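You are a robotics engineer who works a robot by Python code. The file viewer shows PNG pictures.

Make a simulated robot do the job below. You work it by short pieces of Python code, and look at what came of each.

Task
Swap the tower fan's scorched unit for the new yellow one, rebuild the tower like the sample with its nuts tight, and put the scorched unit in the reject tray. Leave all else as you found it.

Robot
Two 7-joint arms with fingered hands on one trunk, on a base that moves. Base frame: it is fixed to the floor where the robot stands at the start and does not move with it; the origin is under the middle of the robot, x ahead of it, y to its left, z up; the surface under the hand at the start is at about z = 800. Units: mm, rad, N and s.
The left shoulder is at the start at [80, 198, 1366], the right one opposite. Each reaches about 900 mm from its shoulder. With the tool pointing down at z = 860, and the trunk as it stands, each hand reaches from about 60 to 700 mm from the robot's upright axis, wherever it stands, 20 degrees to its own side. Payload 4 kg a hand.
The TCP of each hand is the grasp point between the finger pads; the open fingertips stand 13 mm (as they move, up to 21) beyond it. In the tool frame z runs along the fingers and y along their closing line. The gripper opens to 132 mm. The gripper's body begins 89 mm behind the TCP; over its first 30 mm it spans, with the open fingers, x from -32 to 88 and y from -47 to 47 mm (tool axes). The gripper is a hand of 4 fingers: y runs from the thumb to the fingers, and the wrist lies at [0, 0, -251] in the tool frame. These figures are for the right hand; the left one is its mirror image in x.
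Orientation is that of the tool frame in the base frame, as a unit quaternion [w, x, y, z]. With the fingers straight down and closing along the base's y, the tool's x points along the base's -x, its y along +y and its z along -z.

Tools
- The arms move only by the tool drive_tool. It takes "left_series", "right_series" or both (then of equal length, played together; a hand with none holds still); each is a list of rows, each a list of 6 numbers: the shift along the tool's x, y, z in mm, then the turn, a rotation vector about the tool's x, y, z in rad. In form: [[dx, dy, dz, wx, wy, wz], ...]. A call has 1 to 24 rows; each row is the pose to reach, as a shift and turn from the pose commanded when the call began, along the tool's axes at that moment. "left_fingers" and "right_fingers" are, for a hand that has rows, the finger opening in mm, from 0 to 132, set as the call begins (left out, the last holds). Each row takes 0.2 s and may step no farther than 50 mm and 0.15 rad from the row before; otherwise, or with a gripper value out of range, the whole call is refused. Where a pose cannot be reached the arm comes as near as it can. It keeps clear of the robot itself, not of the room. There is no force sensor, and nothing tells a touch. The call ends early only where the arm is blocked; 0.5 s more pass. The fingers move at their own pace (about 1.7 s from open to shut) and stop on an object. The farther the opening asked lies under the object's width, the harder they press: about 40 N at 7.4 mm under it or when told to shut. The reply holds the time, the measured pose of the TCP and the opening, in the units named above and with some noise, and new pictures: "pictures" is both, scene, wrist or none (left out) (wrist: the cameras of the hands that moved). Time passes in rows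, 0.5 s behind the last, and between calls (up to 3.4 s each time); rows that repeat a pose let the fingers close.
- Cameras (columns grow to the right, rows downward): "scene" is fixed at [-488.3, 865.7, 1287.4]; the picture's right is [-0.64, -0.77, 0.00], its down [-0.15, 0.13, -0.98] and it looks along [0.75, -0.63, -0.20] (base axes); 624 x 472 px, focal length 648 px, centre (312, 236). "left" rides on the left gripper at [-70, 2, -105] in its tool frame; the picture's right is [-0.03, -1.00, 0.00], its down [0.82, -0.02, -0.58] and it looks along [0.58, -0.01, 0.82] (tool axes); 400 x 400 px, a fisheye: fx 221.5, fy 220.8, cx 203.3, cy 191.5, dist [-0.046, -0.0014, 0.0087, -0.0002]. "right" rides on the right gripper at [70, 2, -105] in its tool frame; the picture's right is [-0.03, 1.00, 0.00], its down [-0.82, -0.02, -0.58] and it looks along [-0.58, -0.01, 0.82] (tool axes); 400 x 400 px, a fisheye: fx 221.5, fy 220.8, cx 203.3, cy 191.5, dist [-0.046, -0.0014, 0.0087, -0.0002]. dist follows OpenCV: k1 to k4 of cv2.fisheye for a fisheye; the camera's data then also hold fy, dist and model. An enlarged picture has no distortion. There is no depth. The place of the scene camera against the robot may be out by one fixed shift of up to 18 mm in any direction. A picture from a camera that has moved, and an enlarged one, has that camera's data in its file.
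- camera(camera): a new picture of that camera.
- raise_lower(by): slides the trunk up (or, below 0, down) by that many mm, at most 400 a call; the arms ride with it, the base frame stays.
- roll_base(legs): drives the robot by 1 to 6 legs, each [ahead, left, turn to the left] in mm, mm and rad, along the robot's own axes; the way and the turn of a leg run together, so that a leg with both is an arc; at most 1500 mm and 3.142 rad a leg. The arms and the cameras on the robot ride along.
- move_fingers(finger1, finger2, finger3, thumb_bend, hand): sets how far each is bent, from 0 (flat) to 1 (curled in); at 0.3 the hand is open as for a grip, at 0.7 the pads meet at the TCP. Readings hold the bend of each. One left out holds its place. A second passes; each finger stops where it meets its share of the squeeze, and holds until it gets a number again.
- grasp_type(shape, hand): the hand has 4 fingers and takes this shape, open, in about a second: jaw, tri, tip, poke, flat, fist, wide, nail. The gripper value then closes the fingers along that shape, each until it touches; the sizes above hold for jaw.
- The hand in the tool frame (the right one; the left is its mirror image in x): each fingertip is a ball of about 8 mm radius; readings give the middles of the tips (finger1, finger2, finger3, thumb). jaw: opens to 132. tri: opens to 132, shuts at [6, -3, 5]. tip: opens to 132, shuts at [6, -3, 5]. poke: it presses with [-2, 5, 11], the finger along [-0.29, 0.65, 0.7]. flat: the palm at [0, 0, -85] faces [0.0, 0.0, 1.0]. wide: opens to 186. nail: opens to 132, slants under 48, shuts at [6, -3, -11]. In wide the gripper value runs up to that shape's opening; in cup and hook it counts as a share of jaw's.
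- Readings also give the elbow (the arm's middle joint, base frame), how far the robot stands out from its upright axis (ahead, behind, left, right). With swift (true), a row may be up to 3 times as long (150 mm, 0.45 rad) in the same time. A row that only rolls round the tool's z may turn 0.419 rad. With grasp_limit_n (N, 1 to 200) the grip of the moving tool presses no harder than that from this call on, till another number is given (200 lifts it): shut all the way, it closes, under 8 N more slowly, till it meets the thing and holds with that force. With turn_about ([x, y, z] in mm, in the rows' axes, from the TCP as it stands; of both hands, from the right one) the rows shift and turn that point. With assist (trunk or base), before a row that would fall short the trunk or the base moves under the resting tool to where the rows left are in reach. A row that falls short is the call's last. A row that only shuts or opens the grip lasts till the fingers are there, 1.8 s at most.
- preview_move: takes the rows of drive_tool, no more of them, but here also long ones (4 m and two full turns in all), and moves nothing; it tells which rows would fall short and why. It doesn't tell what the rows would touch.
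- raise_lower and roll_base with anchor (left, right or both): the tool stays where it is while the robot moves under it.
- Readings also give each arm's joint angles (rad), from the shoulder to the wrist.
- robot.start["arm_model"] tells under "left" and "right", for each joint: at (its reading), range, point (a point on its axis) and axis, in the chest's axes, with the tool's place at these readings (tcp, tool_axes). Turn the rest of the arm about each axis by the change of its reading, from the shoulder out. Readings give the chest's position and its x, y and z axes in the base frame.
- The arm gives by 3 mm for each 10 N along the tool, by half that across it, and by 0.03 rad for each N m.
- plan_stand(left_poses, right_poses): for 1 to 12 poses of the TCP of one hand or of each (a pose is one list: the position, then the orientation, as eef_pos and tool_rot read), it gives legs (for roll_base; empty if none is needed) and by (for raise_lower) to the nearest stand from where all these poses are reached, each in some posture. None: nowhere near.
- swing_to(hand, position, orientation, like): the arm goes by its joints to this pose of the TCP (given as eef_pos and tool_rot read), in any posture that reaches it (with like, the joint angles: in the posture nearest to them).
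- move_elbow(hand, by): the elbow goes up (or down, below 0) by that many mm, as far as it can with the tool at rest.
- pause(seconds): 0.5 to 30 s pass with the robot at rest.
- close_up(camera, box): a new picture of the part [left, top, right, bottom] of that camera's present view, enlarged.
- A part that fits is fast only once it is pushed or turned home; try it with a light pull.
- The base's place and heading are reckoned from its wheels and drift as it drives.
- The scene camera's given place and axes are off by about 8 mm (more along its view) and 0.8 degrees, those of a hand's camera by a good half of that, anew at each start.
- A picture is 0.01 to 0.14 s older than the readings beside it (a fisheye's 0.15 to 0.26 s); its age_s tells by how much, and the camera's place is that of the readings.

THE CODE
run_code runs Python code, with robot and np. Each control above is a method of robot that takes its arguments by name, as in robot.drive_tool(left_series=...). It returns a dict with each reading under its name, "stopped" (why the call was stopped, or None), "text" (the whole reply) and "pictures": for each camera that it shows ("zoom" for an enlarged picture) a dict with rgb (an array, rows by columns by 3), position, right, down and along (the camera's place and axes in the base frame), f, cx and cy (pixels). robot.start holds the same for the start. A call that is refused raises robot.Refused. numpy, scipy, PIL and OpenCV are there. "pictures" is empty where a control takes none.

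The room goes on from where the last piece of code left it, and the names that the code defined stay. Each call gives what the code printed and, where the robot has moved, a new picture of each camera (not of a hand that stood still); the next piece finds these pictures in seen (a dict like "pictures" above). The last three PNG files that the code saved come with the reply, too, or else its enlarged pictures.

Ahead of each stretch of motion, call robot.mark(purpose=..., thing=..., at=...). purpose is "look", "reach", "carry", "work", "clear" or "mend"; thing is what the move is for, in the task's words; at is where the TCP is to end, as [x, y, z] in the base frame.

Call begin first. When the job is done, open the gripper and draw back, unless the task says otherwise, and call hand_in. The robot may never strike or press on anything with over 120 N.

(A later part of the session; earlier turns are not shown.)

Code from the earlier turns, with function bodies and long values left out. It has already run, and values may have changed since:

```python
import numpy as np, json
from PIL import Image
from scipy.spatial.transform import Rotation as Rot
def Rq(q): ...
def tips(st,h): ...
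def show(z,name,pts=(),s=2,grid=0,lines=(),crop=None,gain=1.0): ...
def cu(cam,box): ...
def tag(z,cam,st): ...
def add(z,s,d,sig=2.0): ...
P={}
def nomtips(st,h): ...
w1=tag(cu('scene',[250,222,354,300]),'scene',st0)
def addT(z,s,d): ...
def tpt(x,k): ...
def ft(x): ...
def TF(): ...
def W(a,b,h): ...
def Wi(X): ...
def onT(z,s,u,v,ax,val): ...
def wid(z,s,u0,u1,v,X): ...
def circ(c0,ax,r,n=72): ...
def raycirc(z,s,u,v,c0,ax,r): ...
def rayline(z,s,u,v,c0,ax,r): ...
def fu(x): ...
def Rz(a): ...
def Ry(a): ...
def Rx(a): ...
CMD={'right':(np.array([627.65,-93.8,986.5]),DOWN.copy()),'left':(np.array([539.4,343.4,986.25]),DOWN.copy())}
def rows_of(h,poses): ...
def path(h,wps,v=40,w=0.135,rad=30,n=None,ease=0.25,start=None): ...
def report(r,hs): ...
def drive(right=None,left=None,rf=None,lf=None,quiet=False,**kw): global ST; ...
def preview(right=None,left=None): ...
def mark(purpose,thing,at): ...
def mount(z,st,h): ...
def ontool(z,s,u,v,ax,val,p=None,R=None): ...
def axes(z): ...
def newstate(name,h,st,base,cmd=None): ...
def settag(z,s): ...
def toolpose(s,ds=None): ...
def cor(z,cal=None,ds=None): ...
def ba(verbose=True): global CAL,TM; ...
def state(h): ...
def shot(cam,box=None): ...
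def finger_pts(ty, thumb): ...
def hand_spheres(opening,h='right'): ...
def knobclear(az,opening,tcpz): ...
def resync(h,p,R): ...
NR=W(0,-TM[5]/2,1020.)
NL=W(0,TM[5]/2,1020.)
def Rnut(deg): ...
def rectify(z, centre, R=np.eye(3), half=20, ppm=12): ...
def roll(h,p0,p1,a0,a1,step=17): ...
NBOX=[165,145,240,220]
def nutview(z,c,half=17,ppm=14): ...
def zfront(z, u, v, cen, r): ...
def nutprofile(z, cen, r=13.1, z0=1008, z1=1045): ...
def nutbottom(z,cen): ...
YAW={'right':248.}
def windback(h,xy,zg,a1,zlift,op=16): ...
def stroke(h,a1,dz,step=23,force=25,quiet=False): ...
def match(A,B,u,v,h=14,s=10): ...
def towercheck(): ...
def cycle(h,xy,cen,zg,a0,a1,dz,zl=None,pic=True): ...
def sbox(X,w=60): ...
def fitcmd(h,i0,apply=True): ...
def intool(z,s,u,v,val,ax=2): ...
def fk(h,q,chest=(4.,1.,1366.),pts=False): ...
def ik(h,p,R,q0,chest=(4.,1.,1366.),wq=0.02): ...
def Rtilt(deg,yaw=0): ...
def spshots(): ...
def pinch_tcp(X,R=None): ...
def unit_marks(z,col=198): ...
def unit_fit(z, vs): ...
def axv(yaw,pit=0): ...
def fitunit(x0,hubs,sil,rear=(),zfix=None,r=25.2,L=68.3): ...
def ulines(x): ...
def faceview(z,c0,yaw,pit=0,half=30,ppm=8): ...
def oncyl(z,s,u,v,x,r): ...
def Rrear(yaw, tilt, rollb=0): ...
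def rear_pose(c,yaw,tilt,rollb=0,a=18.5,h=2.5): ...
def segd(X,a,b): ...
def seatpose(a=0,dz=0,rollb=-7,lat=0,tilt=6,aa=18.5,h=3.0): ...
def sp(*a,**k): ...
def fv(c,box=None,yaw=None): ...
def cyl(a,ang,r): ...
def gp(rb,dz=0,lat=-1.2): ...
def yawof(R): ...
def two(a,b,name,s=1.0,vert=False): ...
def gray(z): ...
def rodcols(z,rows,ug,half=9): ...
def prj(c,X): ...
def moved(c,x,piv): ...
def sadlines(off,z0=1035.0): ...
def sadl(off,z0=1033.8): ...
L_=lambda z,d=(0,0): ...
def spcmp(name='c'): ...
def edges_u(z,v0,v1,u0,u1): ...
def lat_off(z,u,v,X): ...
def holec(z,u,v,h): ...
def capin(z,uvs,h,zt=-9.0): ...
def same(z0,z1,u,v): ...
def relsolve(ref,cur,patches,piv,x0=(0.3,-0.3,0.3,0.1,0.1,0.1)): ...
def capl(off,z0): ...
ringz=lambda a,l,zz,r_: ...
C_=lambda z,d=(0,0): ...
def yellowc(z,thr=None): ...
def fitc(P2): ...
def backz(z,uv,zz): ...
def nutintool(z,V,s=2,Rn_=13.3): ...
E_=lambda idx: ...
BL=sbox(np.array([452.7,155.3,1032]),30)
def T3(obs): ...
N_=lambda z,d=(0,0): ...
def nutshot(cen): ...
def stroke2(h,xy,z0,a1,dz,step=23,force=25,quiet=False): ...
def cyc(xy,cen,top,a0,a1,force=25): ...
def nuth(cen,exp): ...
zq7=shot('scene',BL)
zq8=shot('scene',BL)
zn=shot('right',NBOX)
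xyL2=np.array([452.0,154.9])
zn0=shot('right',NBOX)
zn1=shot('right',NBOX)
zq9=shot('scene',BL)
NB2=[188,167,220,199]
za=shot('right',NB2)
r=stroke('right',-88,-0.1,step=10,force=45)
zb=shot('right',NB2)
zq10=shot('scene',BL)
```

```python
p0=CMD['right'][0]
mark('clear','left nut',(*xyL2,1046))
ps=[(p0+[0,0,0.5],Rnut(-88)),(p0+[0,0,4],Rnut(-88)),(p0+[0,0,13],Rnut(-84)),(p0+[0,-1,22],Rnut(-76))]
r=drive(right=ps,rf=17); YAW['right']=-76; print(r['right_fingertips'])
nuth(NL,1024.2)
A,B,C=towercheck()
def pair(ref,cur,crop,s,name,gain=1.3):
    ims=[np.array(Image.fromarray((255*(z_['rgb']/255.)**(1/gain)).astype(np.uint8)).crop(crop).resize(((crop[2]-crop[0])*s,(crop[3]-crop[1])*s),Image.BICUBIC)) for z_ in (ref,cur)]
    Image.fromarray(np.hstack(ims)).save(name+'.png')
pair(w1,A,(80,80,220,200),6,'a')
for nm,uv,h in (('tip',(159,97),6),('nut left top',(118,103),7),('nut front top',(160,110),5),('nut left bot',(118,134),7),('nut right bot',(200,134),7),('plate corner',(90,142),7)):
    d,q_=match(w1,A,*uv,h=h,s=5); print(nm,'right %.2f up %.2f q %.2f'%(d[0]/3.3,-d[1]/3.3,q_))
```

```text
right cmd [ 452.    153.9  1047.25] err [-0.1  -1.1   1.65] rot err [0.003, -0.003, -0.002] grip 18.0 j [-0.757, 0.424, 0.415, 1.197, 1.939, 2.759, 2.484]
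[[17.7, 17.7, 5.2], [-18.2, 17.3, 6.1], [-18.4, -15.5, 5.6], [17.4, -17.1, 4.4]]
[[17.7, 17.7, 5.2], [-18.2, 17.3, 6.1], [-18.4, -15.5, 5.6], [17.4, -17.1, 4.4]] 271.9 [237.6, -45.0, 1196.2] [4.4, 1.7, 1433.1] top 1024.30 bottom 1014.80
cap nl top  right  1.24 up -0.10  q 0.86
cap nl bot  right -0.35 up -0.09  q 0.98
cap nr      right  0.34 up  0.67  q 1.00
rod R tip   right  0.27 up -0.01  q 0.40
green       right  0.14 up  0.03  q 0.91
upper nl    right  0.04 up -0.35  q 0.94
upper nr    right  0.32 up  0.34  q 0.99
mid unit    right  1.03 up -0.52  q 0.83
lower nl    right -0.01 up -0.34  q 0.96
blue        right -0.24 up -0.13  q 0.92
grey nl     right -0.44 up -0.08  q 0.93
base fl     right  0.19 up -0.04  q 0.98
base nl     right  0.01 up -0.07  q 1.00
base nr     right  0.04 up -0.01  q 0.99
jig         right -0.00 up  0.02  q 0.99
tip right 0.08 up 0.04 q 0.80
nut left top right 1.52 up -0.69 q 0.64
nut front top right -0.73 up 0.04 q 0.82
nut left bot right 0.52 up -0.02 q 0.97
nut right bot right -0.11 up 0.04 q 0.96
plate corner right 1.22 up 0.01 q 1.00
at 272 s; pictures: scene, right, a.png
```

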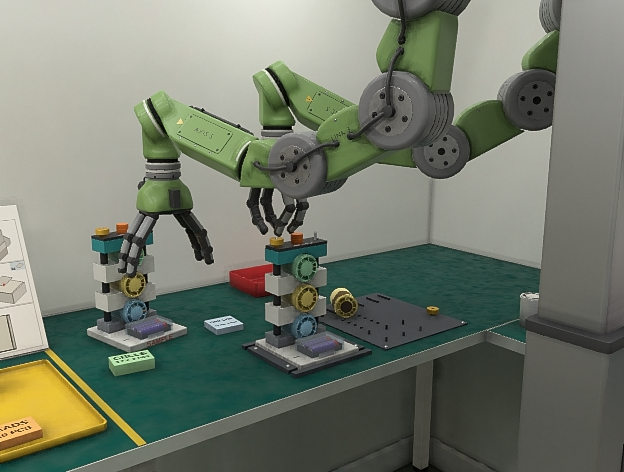

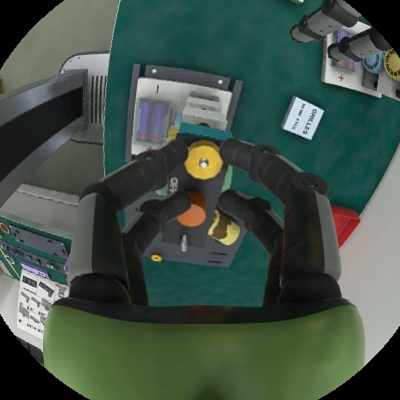

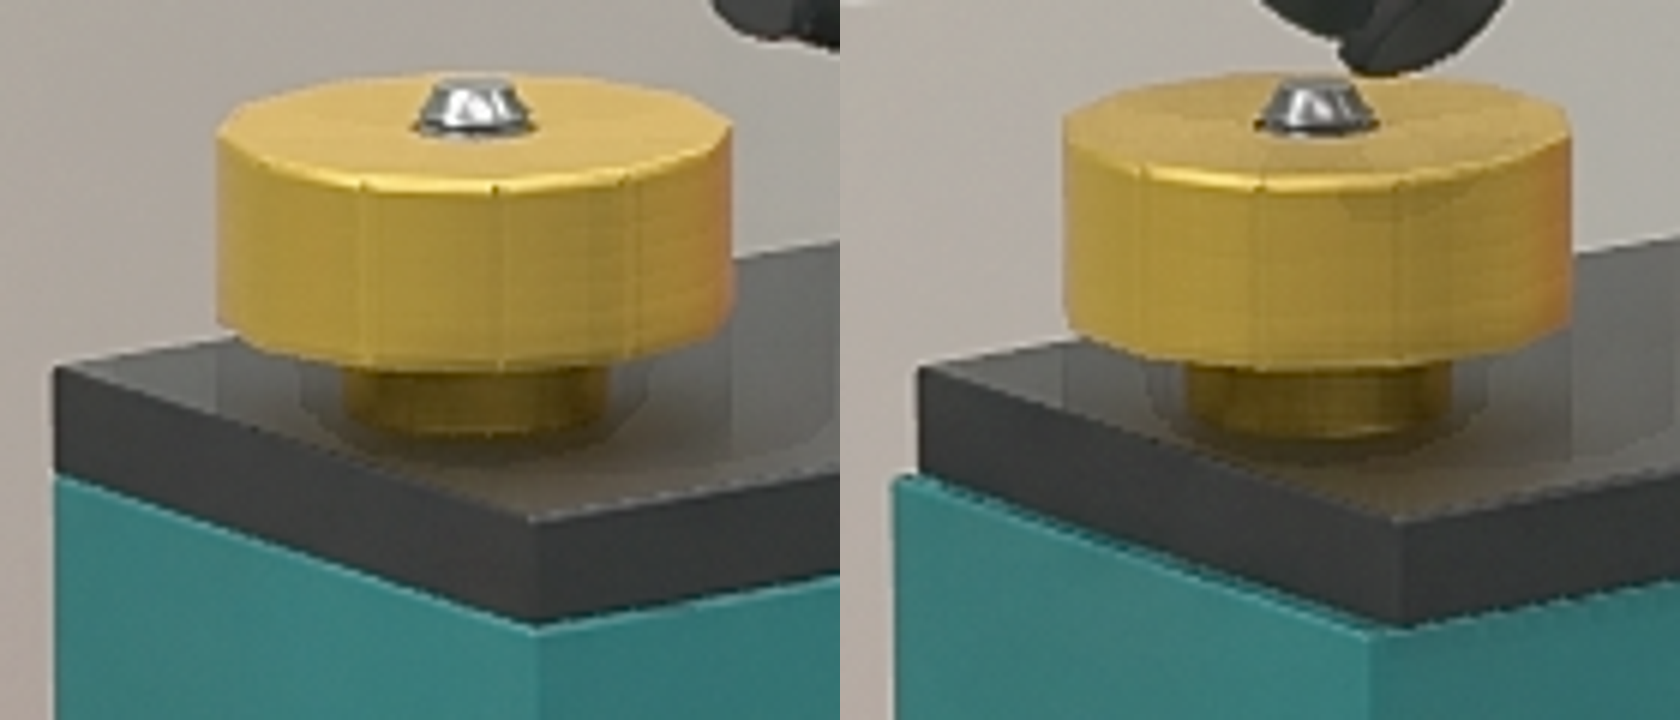

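```python
zq=shot('scene',[420,301,446,321]); c=cor(zq)
show(c,'b',s=1.5,gain=1.3,lines=[[np.array([399.4+13.3*np.cos(t),-242.1+13.3*np.sin(t),818.3]) for t in np.linspace(0,6.3,40)]])
nx=np.array([399.4,-242.1])
ps=path('right',[((472,95,1058),Rnut(-66)),((490,-30,1055),Rnut(-48)),((465,-160,985),Rnut(-25)),((408,-236,890),Rnut(-4)),((*nx,860),Rnut(0)),((*nx,835),Rnut(0))],v=42,w=0.14,rad=[30,50,60,35,12],ease=0.2)
print(len(ps)); print(np.round([np.r_[p,yawof(R)] for p,R in ps])); preview(right=ps)
```

```text
13
[[ 459.  134. 1051.  -74.]
 [ 469.  103. 1056.  -69.]
 [ 477.   59. 1057.  -63.]
 [ 484.   12. 1056.  -56.]
 [ 486.  -33. 1048.  -49.]
 [ 481.  -76. 1030.  -42.]
 [ 473. -117. 1008.  -34.]
 [ 462. -154.  983.  -27.]
 [ 446. -185.  953.  -20.]
 [ 426. -212.  920.  -12.]
 [ 407. -236.  883.   -5.]
 [ 400. -242.  855.   -2.]
 [ 399. -242.  835.   -2.]]
every row is in reach
right fingertips at the last pose, as now bent (base frame): [[383.0, -225.0, 830.0], [419.0, -226.0, 830.0], [418.0, -259.0, 830.0], [382.0, -259.0, 830.0]]
at 272 s; pictures: scene, b.png
```

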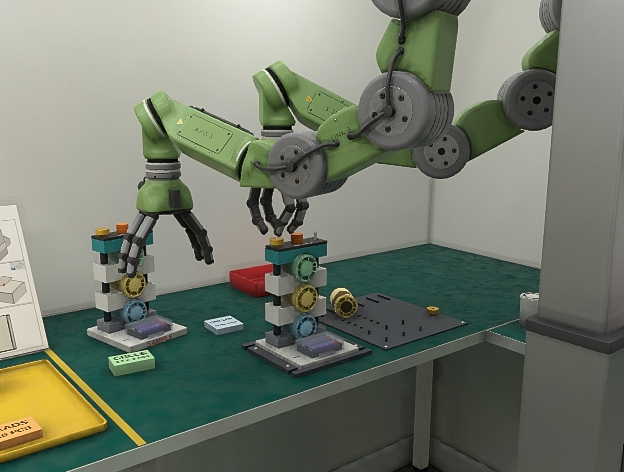

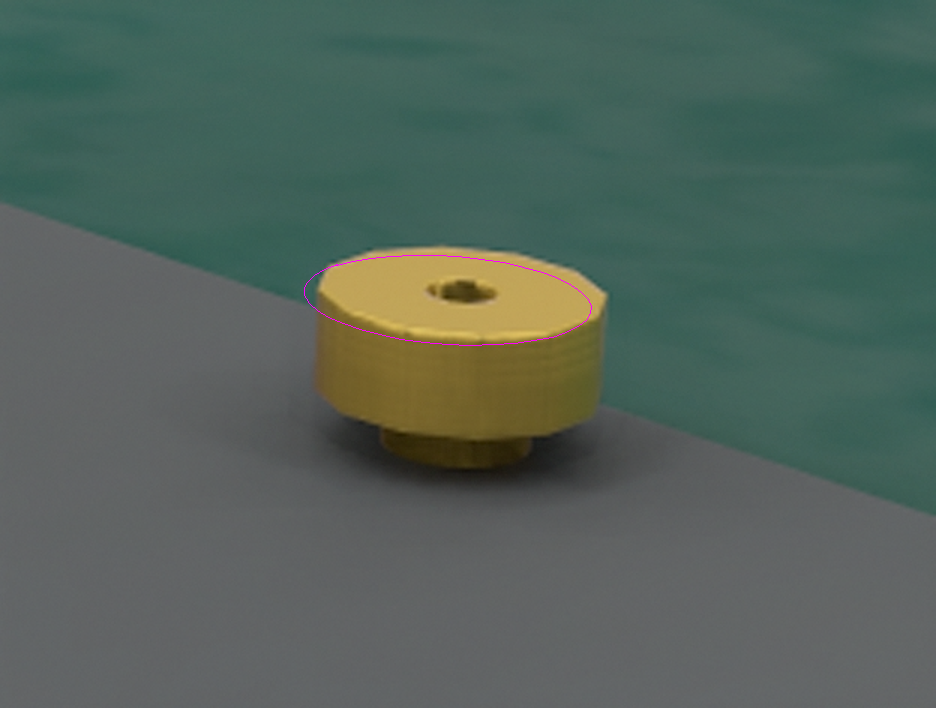

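```python
nx=np.array([399.4,-243.2])
ps=ps[:-2]+[(np.array([400.3,-242.5,856]),Rnut(-0.3)),(np.r_[nx,840],Rnut(0)),(np.r_[nx,834.5],Rnut(0))]
mark('reach','right nut',(*nx,819))
r=drive(right=ps); print(r['right_fingertips'],r['chest position'])
zn=shot('right',[165,130,240,205]); show(zn,'a',s=2)
zq=shot('scene',[420,299,446,319]); show(zq,'b',s=1.5,gain=1.3)
```

```text
right cmd [ 399.4 -243.2  834.5] err [ 1.2 -0.4 -0.7] rot err [0.004, -0.002, 0.0] grip 18.0 j [0.15, -0.478, 0.859, 1.122, 2.578, 1.812, 0.883]
[[17.7, 17.7, 5.2], [-18.2, 17.3, 6.1], [-18.4, -15.5, 5.6], [17.4, -17.1, 4.4]] [3.1, -0.4, 1432.9]
at 276 s; pictures: scene, right, a.png, b.png
```

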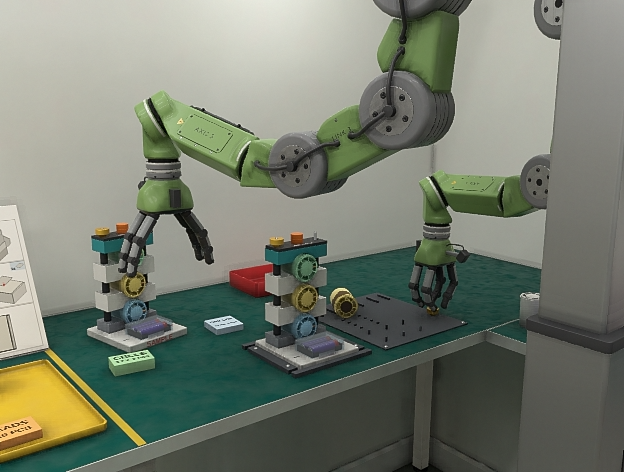

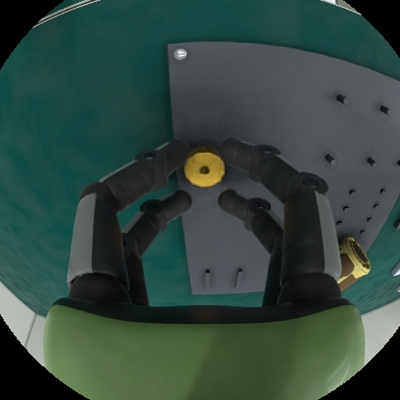

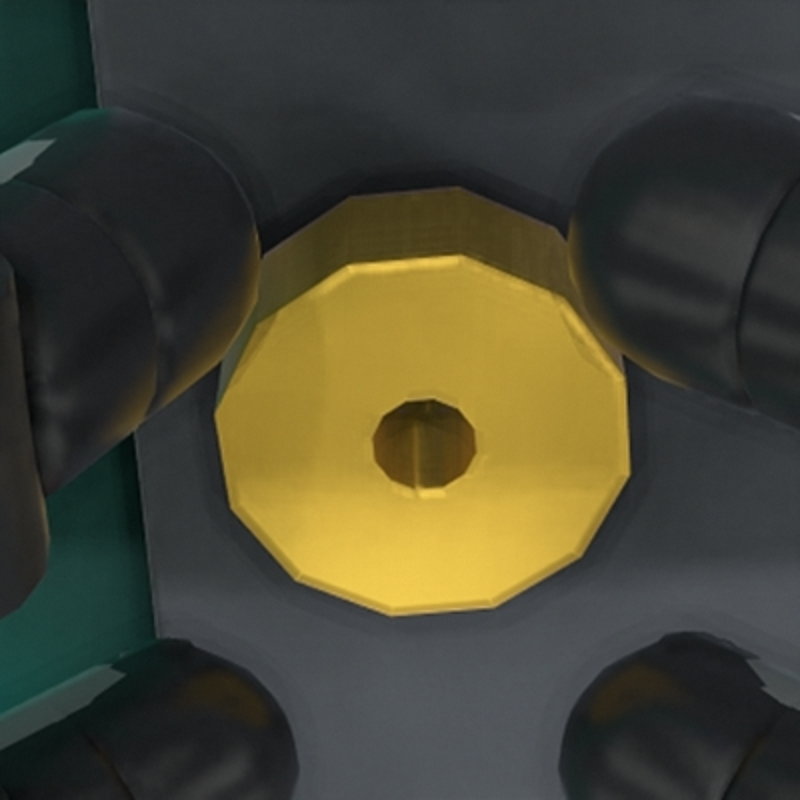

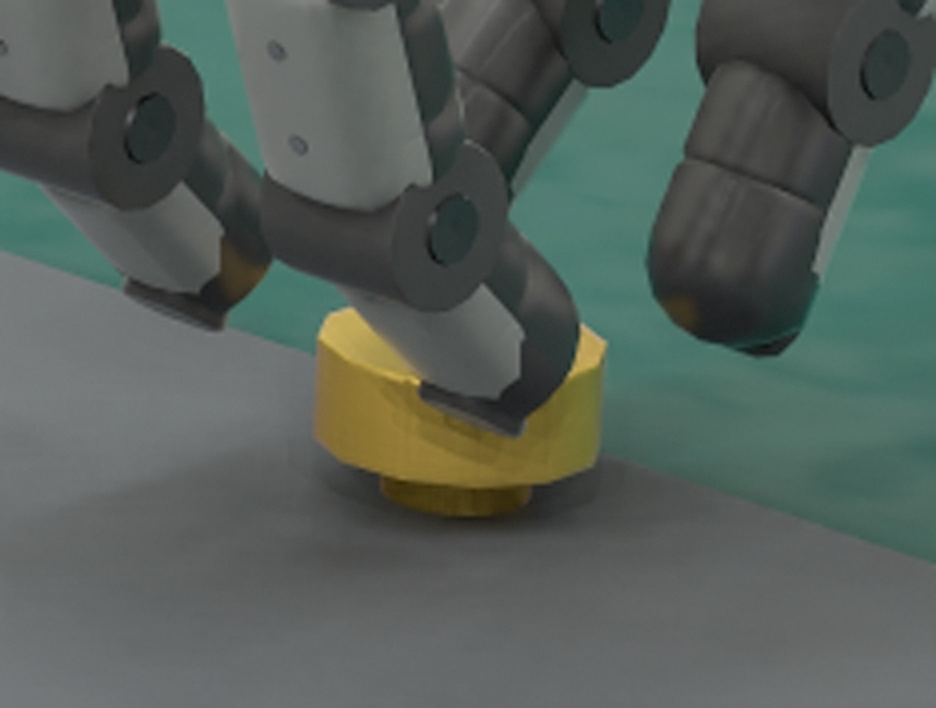

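```python
V=[(348,265),(461,254),(561,294),(624,376),(630,474),(583,556),(495,607),(392,615),(297,581),(231,507),(217,412),(260,322)]
o=nutintool(zn,V); print(o)
nx=nx+(Rnut(0)@np.array([o[0]-0.0,o[1],0]))[:2]*0.7
zg=834.5-min(max(o[2],12.5),15)+0.3; print(nx,zg)
r=drive(right=[(np.r_[nx,z_],Rnut(0)) for z_ in (828.5,zg+2.5,zg)],quiet=True)
r=drive(right=[CMD['right']]*2,rf=0,grasp_limit_n=25); print(r['right_fingertips'])
zn=shot('right',NBOX); show(zn,'a',s=1.5)
zq=shot('scene',[420,299,446,319]); show(zq,'b',s=1.5,gain=1.3)
```

```text
[ 1.44  0.32 11.46]
[ 398.4  -242.94] 822.3
right cmd [ 398.4  -242.94  822.3 ] err [ 1.   -1.66  0.5 ] rot err [0.004, -0.0, 0.0] grip 0.0 j [0.148, -0.457, 0.827, 1.105, 2.597, 1.773, 0.902]
[[17.4, 0.2, 1.9], [-17.6, 3.0, 1.7], [-18.0, -2.0, 3.3], [18.7, -4.4, 4.4]]
at 278 s; pictures: scene, right, a.png, b.png
```

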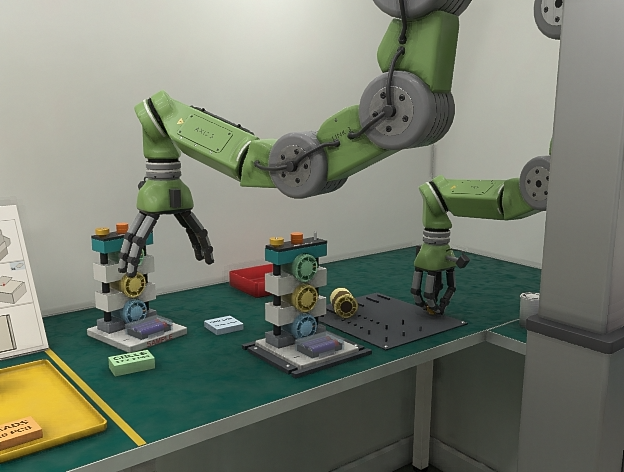

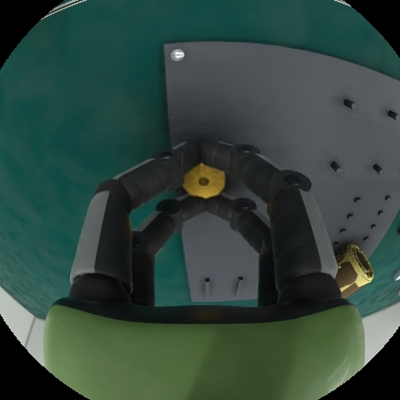

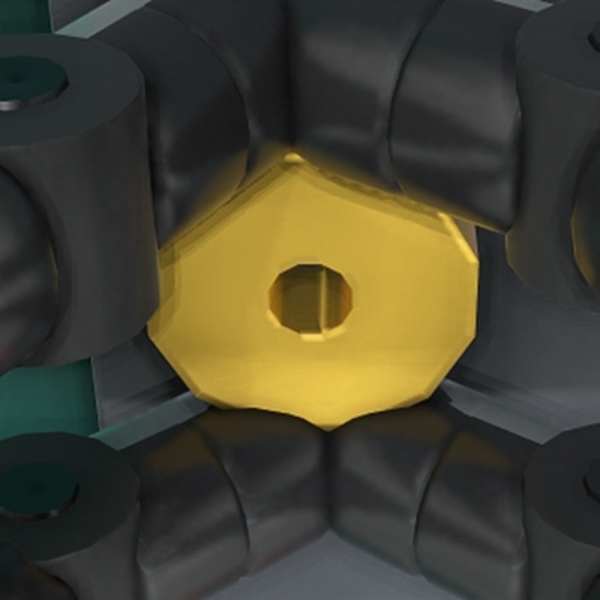

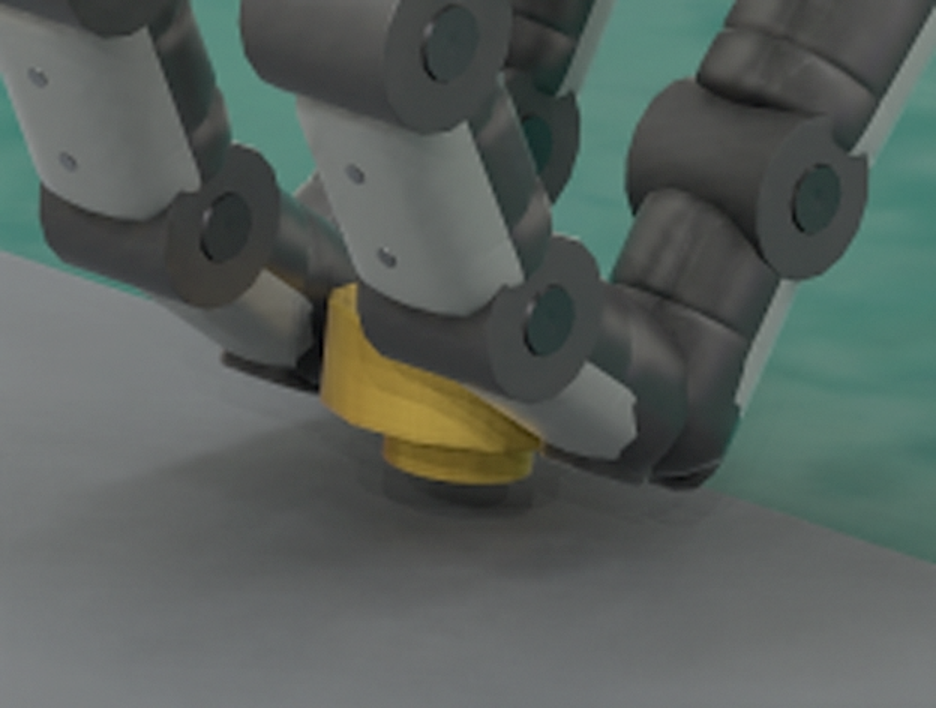

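```python
p0=CMD['right'][0]; xyR2=np.array([449.5,63.0])
ps=[(p0+[0,0,6],Rnut(0))]+path('right',[(p0+[4,3,70],Rnut(4)),((462,-160,990),Rnut(26)),((484,-50,1056),Rnut(44)),((462,40,1058),Rnut(57)),((*xyR2,1054),Rnut(60))],v=42,w=0.14,rad=[30,60,45,25],start=(p0+[0,0,6],Rnut(0)),ease=0.22)+[(np.r_[xyR2,1049],Rnut(60)),(np.r_[xyR2,1047],Rnut(60))]
print(len(ps)); print(np.round([np.r_[p,yawof(R)] for p,R in ps])); 
txt=robot.preview_move(right_series=rows_of('right',ps))['text']; print(txt)
if 'every row is in reach' in txt:
    mark('carry','right nut',(*xyR2,1029))
    r=drive(right=ps); YAW['right']=60; print(r['right_fingertips'],r['chest position'])
    BR=sbox(np.array([449.9,63.2,1032]),30); print(BR)
    zq=shot('scene',BR); show(zq,'b',s=1.6,gain=1.3)
    zt2=shot('right',[150,100,260,210])
    Lr=[[W(a,l,955.0) for a,l in ((21.75,57.7),(21.75,-57.7),(-21.75,-57.7),(-21.75,57.7))],[W(a,l,895.6) for a,l in ((21.75,-57.7),(-21.75,-57.7))]]
    show(cor(zt2),'a',s=2.4,lines=Lr,gain=1.4,pts=[P['J3'],P['J4']]); print(toolpose(zt2['state'])[0])
    zt=shot('right',[115,55,285,225]); show(cor(zt),'c',s=2.4,lines=Lr,gain=1.4,pts=[P['J3'],P['J4'],P['barFR'],P['barNR']])
```

```text
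15
[[ 398. -243.  828.   -2.]
 [ 400. -242.  848.   -1.]
 [ 402. -239.  878.    1.]
 [ 415. -223.  913.    7.]
 [ 434. -198.  944.   14.]
 [ 451. -171.  974.   21.]
 [ 464. -139. 1001.   27.]
 [ 473. -103. 1024.   34.]
 [ 479.  -64. 1045.   40.]
 [ 477.  -24. 1056.   46.]
 [ 468.   17. 1057.   52.]
 [ 458.   48. 1057.   56.]
 [ 450.   63. 1054.   58.]
 [ 450.   63. 1049.   58.]
 [ 450.   63. 1047.   58.]]
every row is in reach
right fingertips at the last pose, as now bent (base frame): [[440.0, 47.0, 1046.0], [456.0, 79.0, 1046.0], [461.0, 77.0, 1045.0], [444.0, 44.0, 1044.0]]
right cmd [ 449.5   63.  1047. ] err [ 0.5 -0.7  0.2] rot err [0.004, 0.0, 0.001] grip 0.0 j [-0.613, -0.119, 1.285, 0.744, 2.197, 2.45, 0.222]
[[17.4, 0.2, 1.9], [-17.6, 3.0, 1.7], [-18.5, -3.6, 4.3], [18.7, -4.4, 4.4]] [3.3, 1.1, 1434.0]
[300, 218, 330, 240]
[ 449.8    62.58 1047.12]
at 282 s; pictures: scene, right, b.png, a.png, c.png
```

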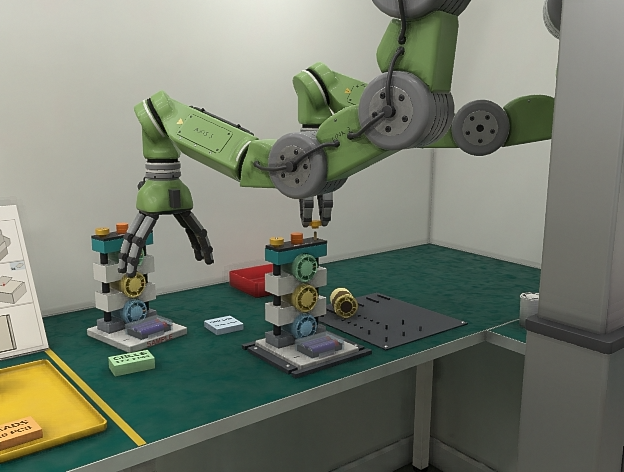

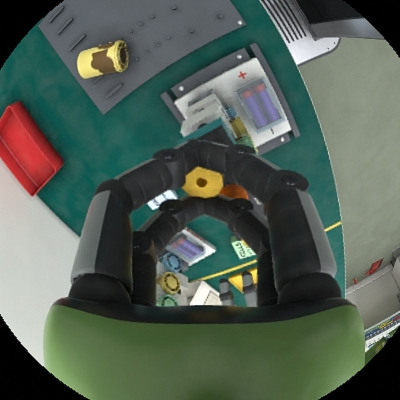

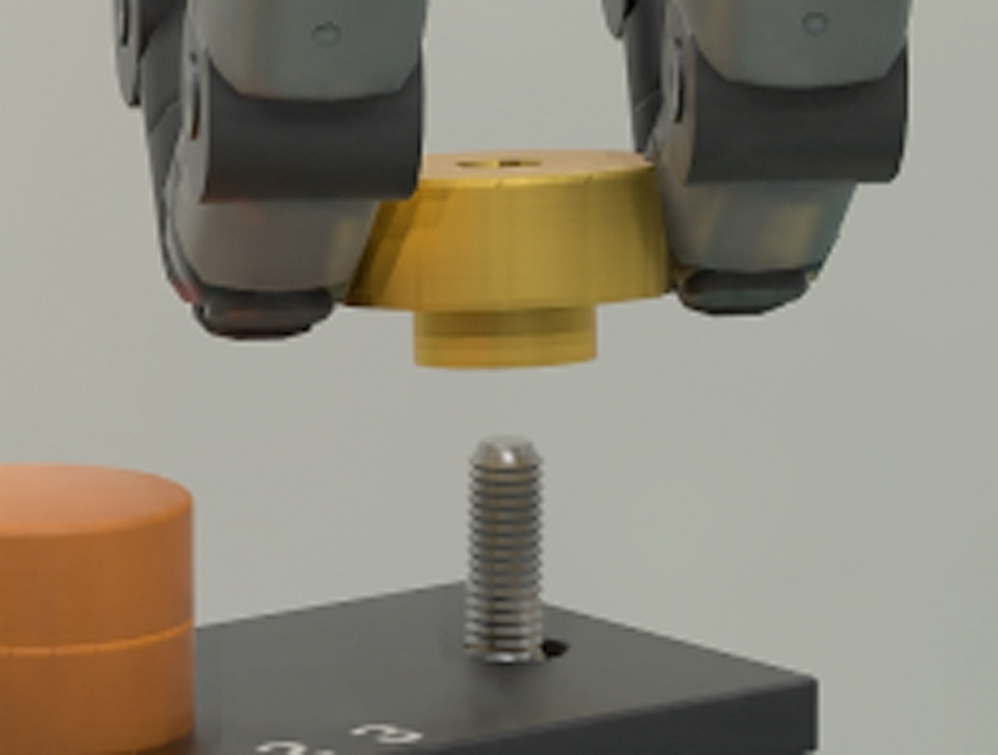

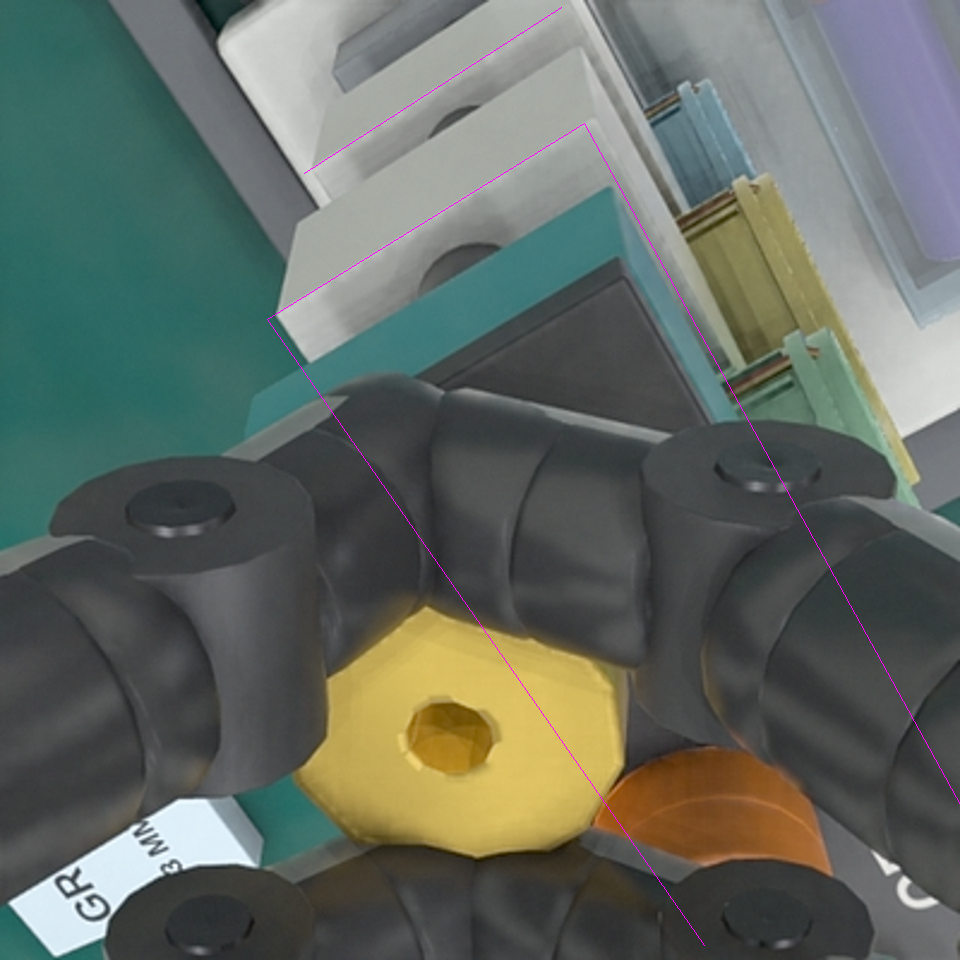

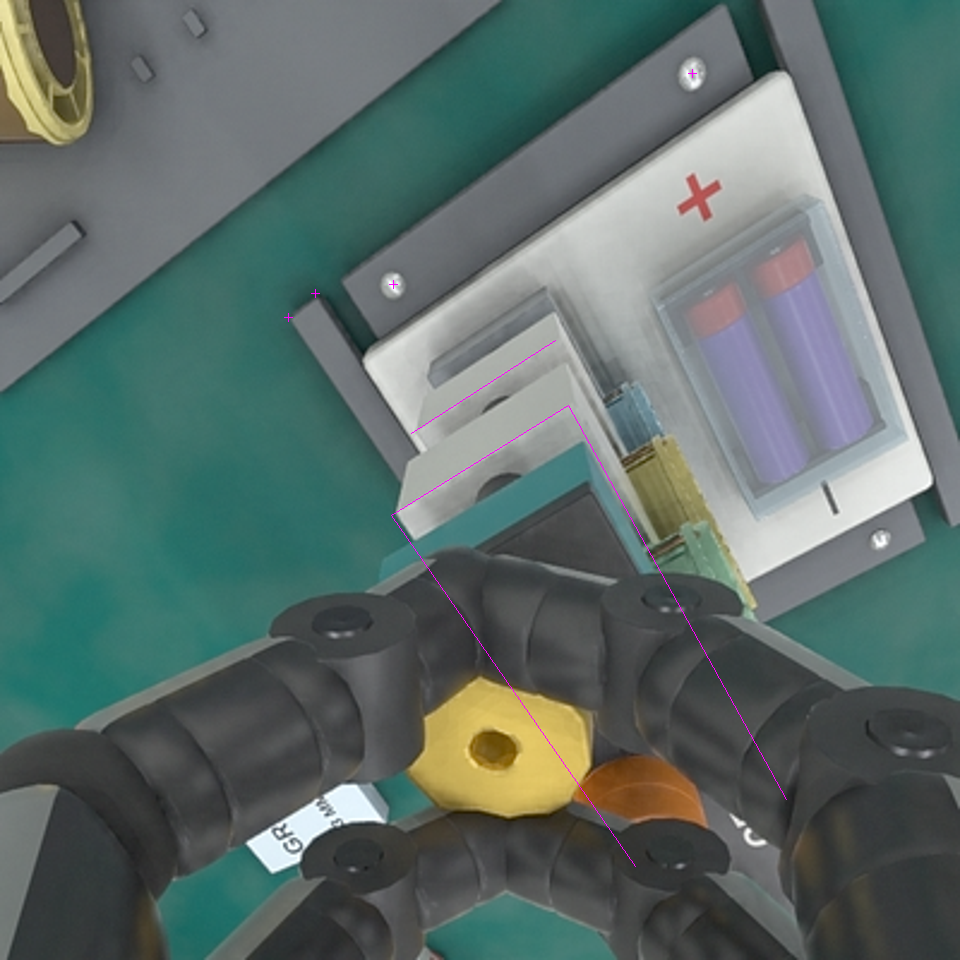

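```python
print(intool(zt2,2.4,450,738,0.0))
nv=np.array([0.108,-0.043]); ETf=lambda s:Rot.from_rotvec(np.array([nv[1],-nv[0],0])*s).as_matrix(); print(ETf(1)@np.r_[nv,1])
xyN=xyR2+np.array([-1.55,0.6])
N_=lambda z,d=(0,0):(np.r_[xyN+d,z],ETf(1)@Rnut(60))
ps=[(np.r_[(xyR2+xyN)/2,1046.0],ETf(0.5)@Rnut(60)),N_(1044.7),N_(1044.2)]
r=drive(right=ps)
zq=shot('scene',BR); show(zq,'b',s=1.6,gain=1.3)
zt2=shot('right',[140,70,270,200]); show(cor(zt2),'a',s=2.4,lines=Lr,gain=1.4,pts=[P['J3'],P['J4']])
p,R=toolpose(zt2['state']); print(p)
```

```text
[-0.56 -1.8   0.  ]
[-0.    0.    1.01]
right cmd [ 447.95   63.6  1044.2 ] err [0.45 0.6  0.5 ] rot err [0.007, 0.001, 0.0] grip 0.0 j [-0.674, -0.19, 1.281, 0.84, 2.147, 2.375, 0.302]
[ 448.22   63.96 1044.5 ]
at 283 s; pictures: scene, right, b.png, a.png
```

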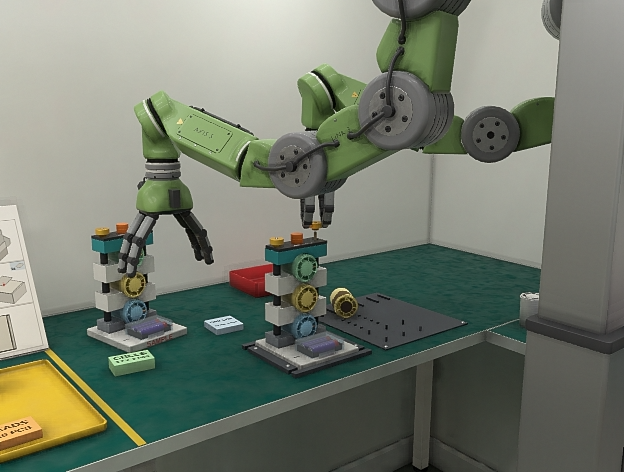

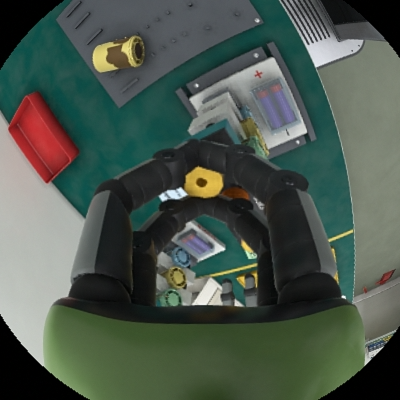

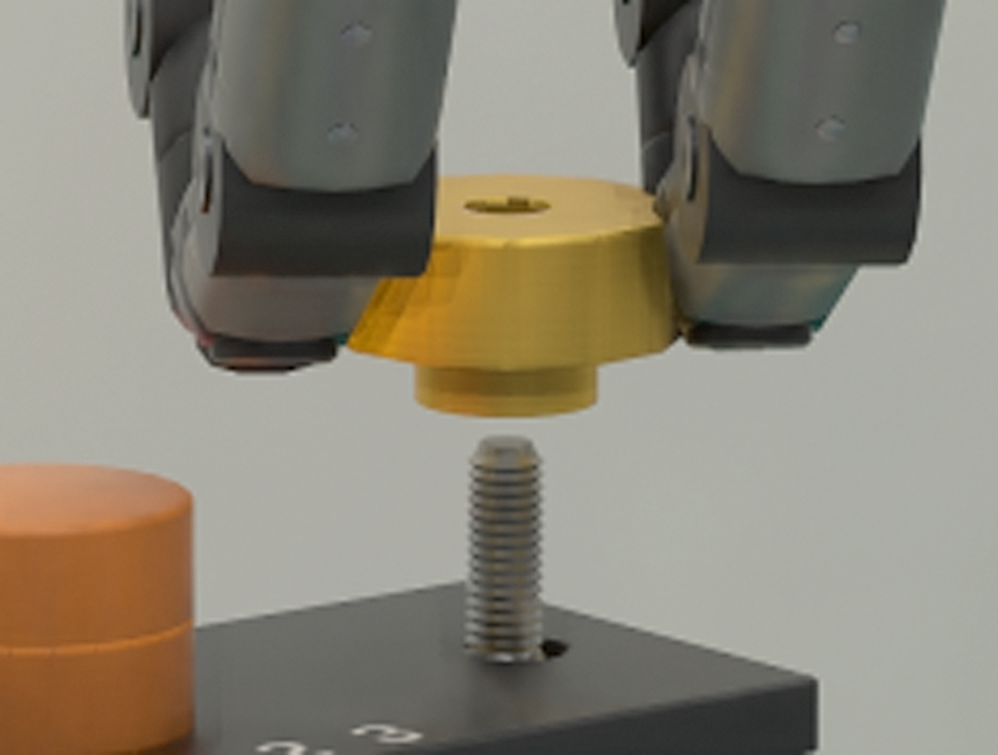

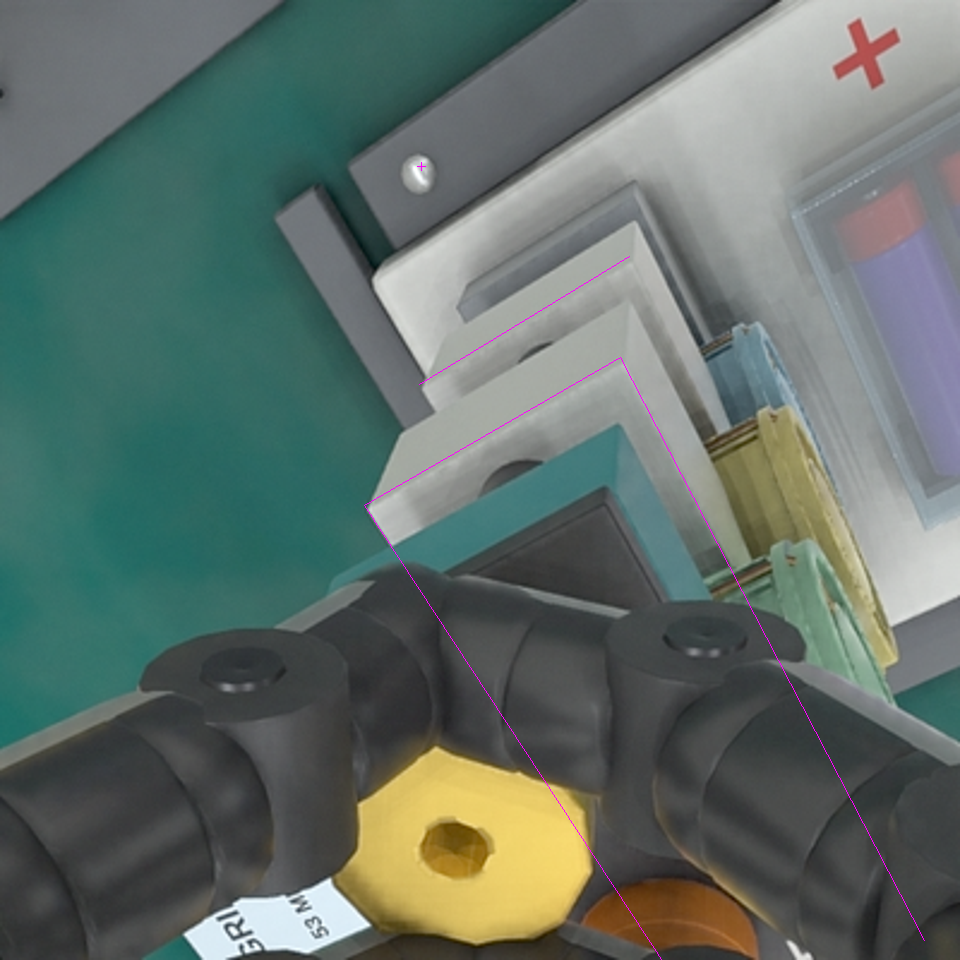

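```python
xyN=xyN+[0.34,-0.29]
r=drive(right=[N_(1042.3),N_(1040.5),N_(1038.7),N_(1036.7)]); print(r['right_fingertips'])
zq2=shot('scene',BR); two(zq,zq2,'b',1.3)
```

```text
right cmd [ 448.29   63.31 1036.7 ] err [0.61 0.59 0.2 ] rot err [0.007, 0.001, 0.0] grip 0.0 j [-0.67, -0.188, 1.255, 0.85, 2.164, 2.351, 0.318]
[[18.2, -0.5, 1.3], [-17.6, 3.0, 1.7], [-18.5, -3.6, 4.3], [19.2, -5.5, 3.2]]
at 284 s; pictures: scene, right, b.png
```

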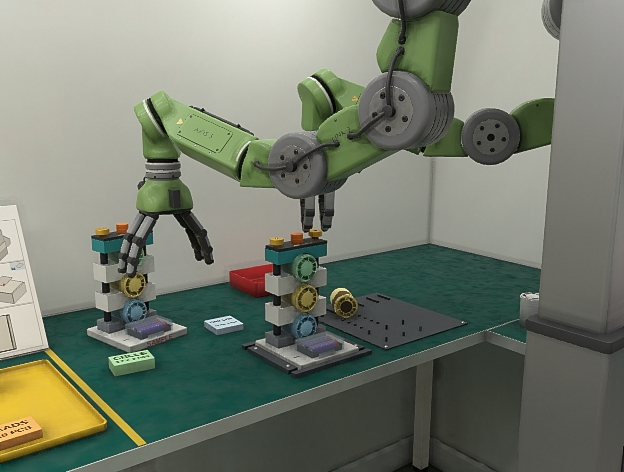

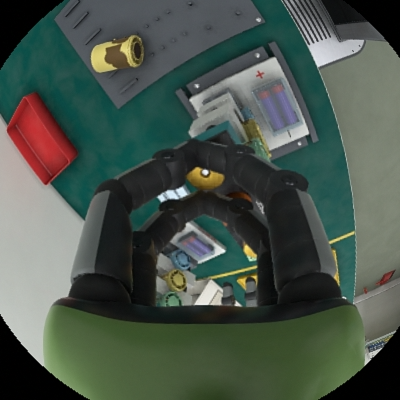

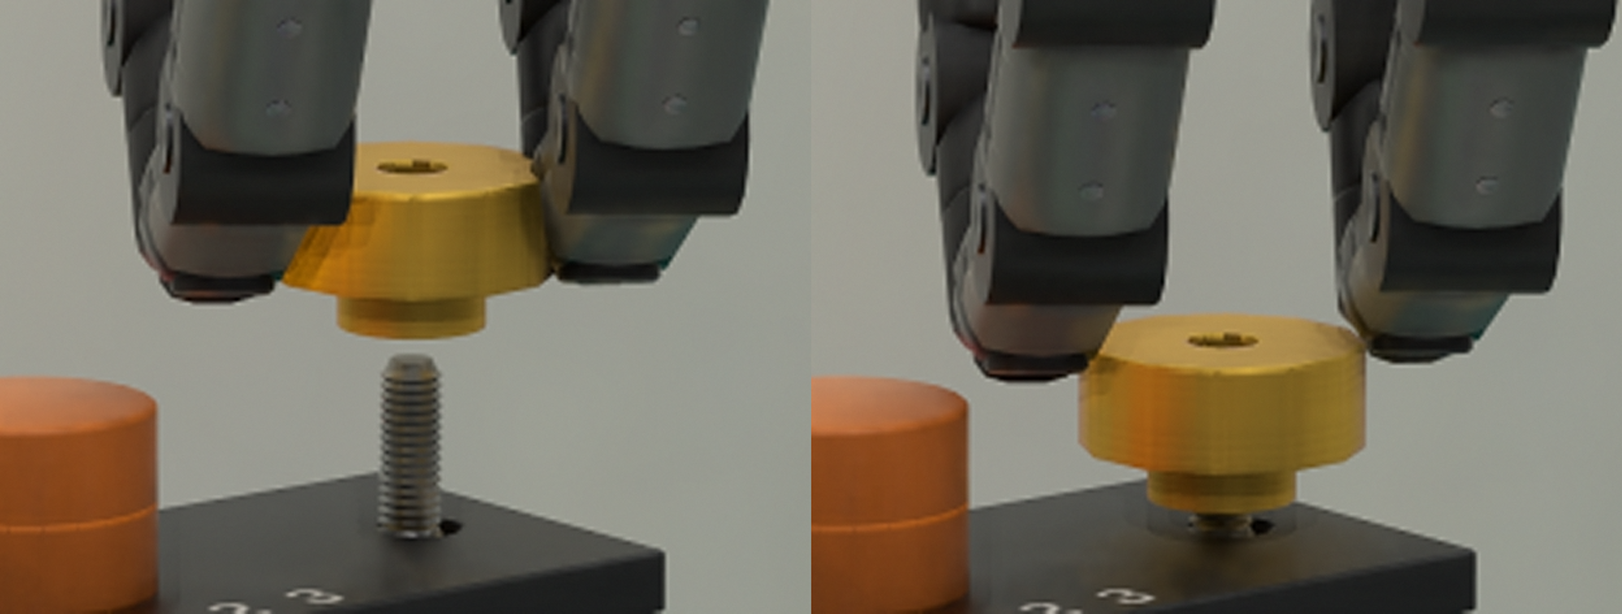

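```python
t=nuth(NR,1028.3)
p0,R0=CMD['right']; xyR2=np.array([449.5,63.2])
mark('work','right nut',(*xyR2,1028))
ps=[(p0+[0,0,0.3],R0),(np.r_[(p0[:2]+xyR2)/2,1036],ETf(0.5)@Rnut(60)),(np.r_[xyR2,1033],Rnut(60)),(np.r_[xyR2,1028.7],Rnut(60))]
r=drive(right=ps,rf=16); YAW['right']=60; print(r['right_fingertips'])
zn=shot('right',NBOX); show(zn,'a',s=2,gain=1.2)
zq3=shot('scene',BR); two(zq2,zq3,'b',1.3)
```

```text
[[18.2, -0.5, 1.3], [-17.6, 3.0, 1.7], [-18.5, -3.6, 4.3], [19.2, -5.5, 3.2]] 284.3 [187.6, -115.7, 1217.9] [3.0, 1.1, 1434.0] top 1028.00 bottom 1018.55
right cmd [ 449.5   63.2 1028.7] err [-0.3 -0.8  1.6] rot err [-0.001, -0.003, -0.002] grip 16.7 j [-0.616, -0.119, 1.223, 0.778, 2.231, 2.398, 0.262]
[[17.9, 15.7, 4.3], [-17.4, 15.6, 5.1], [-18.1, -16.2, 5.0], [19.6, -16.6, 4.6]]
at 286 s; pictures: scene, right, a.png, b.png
```

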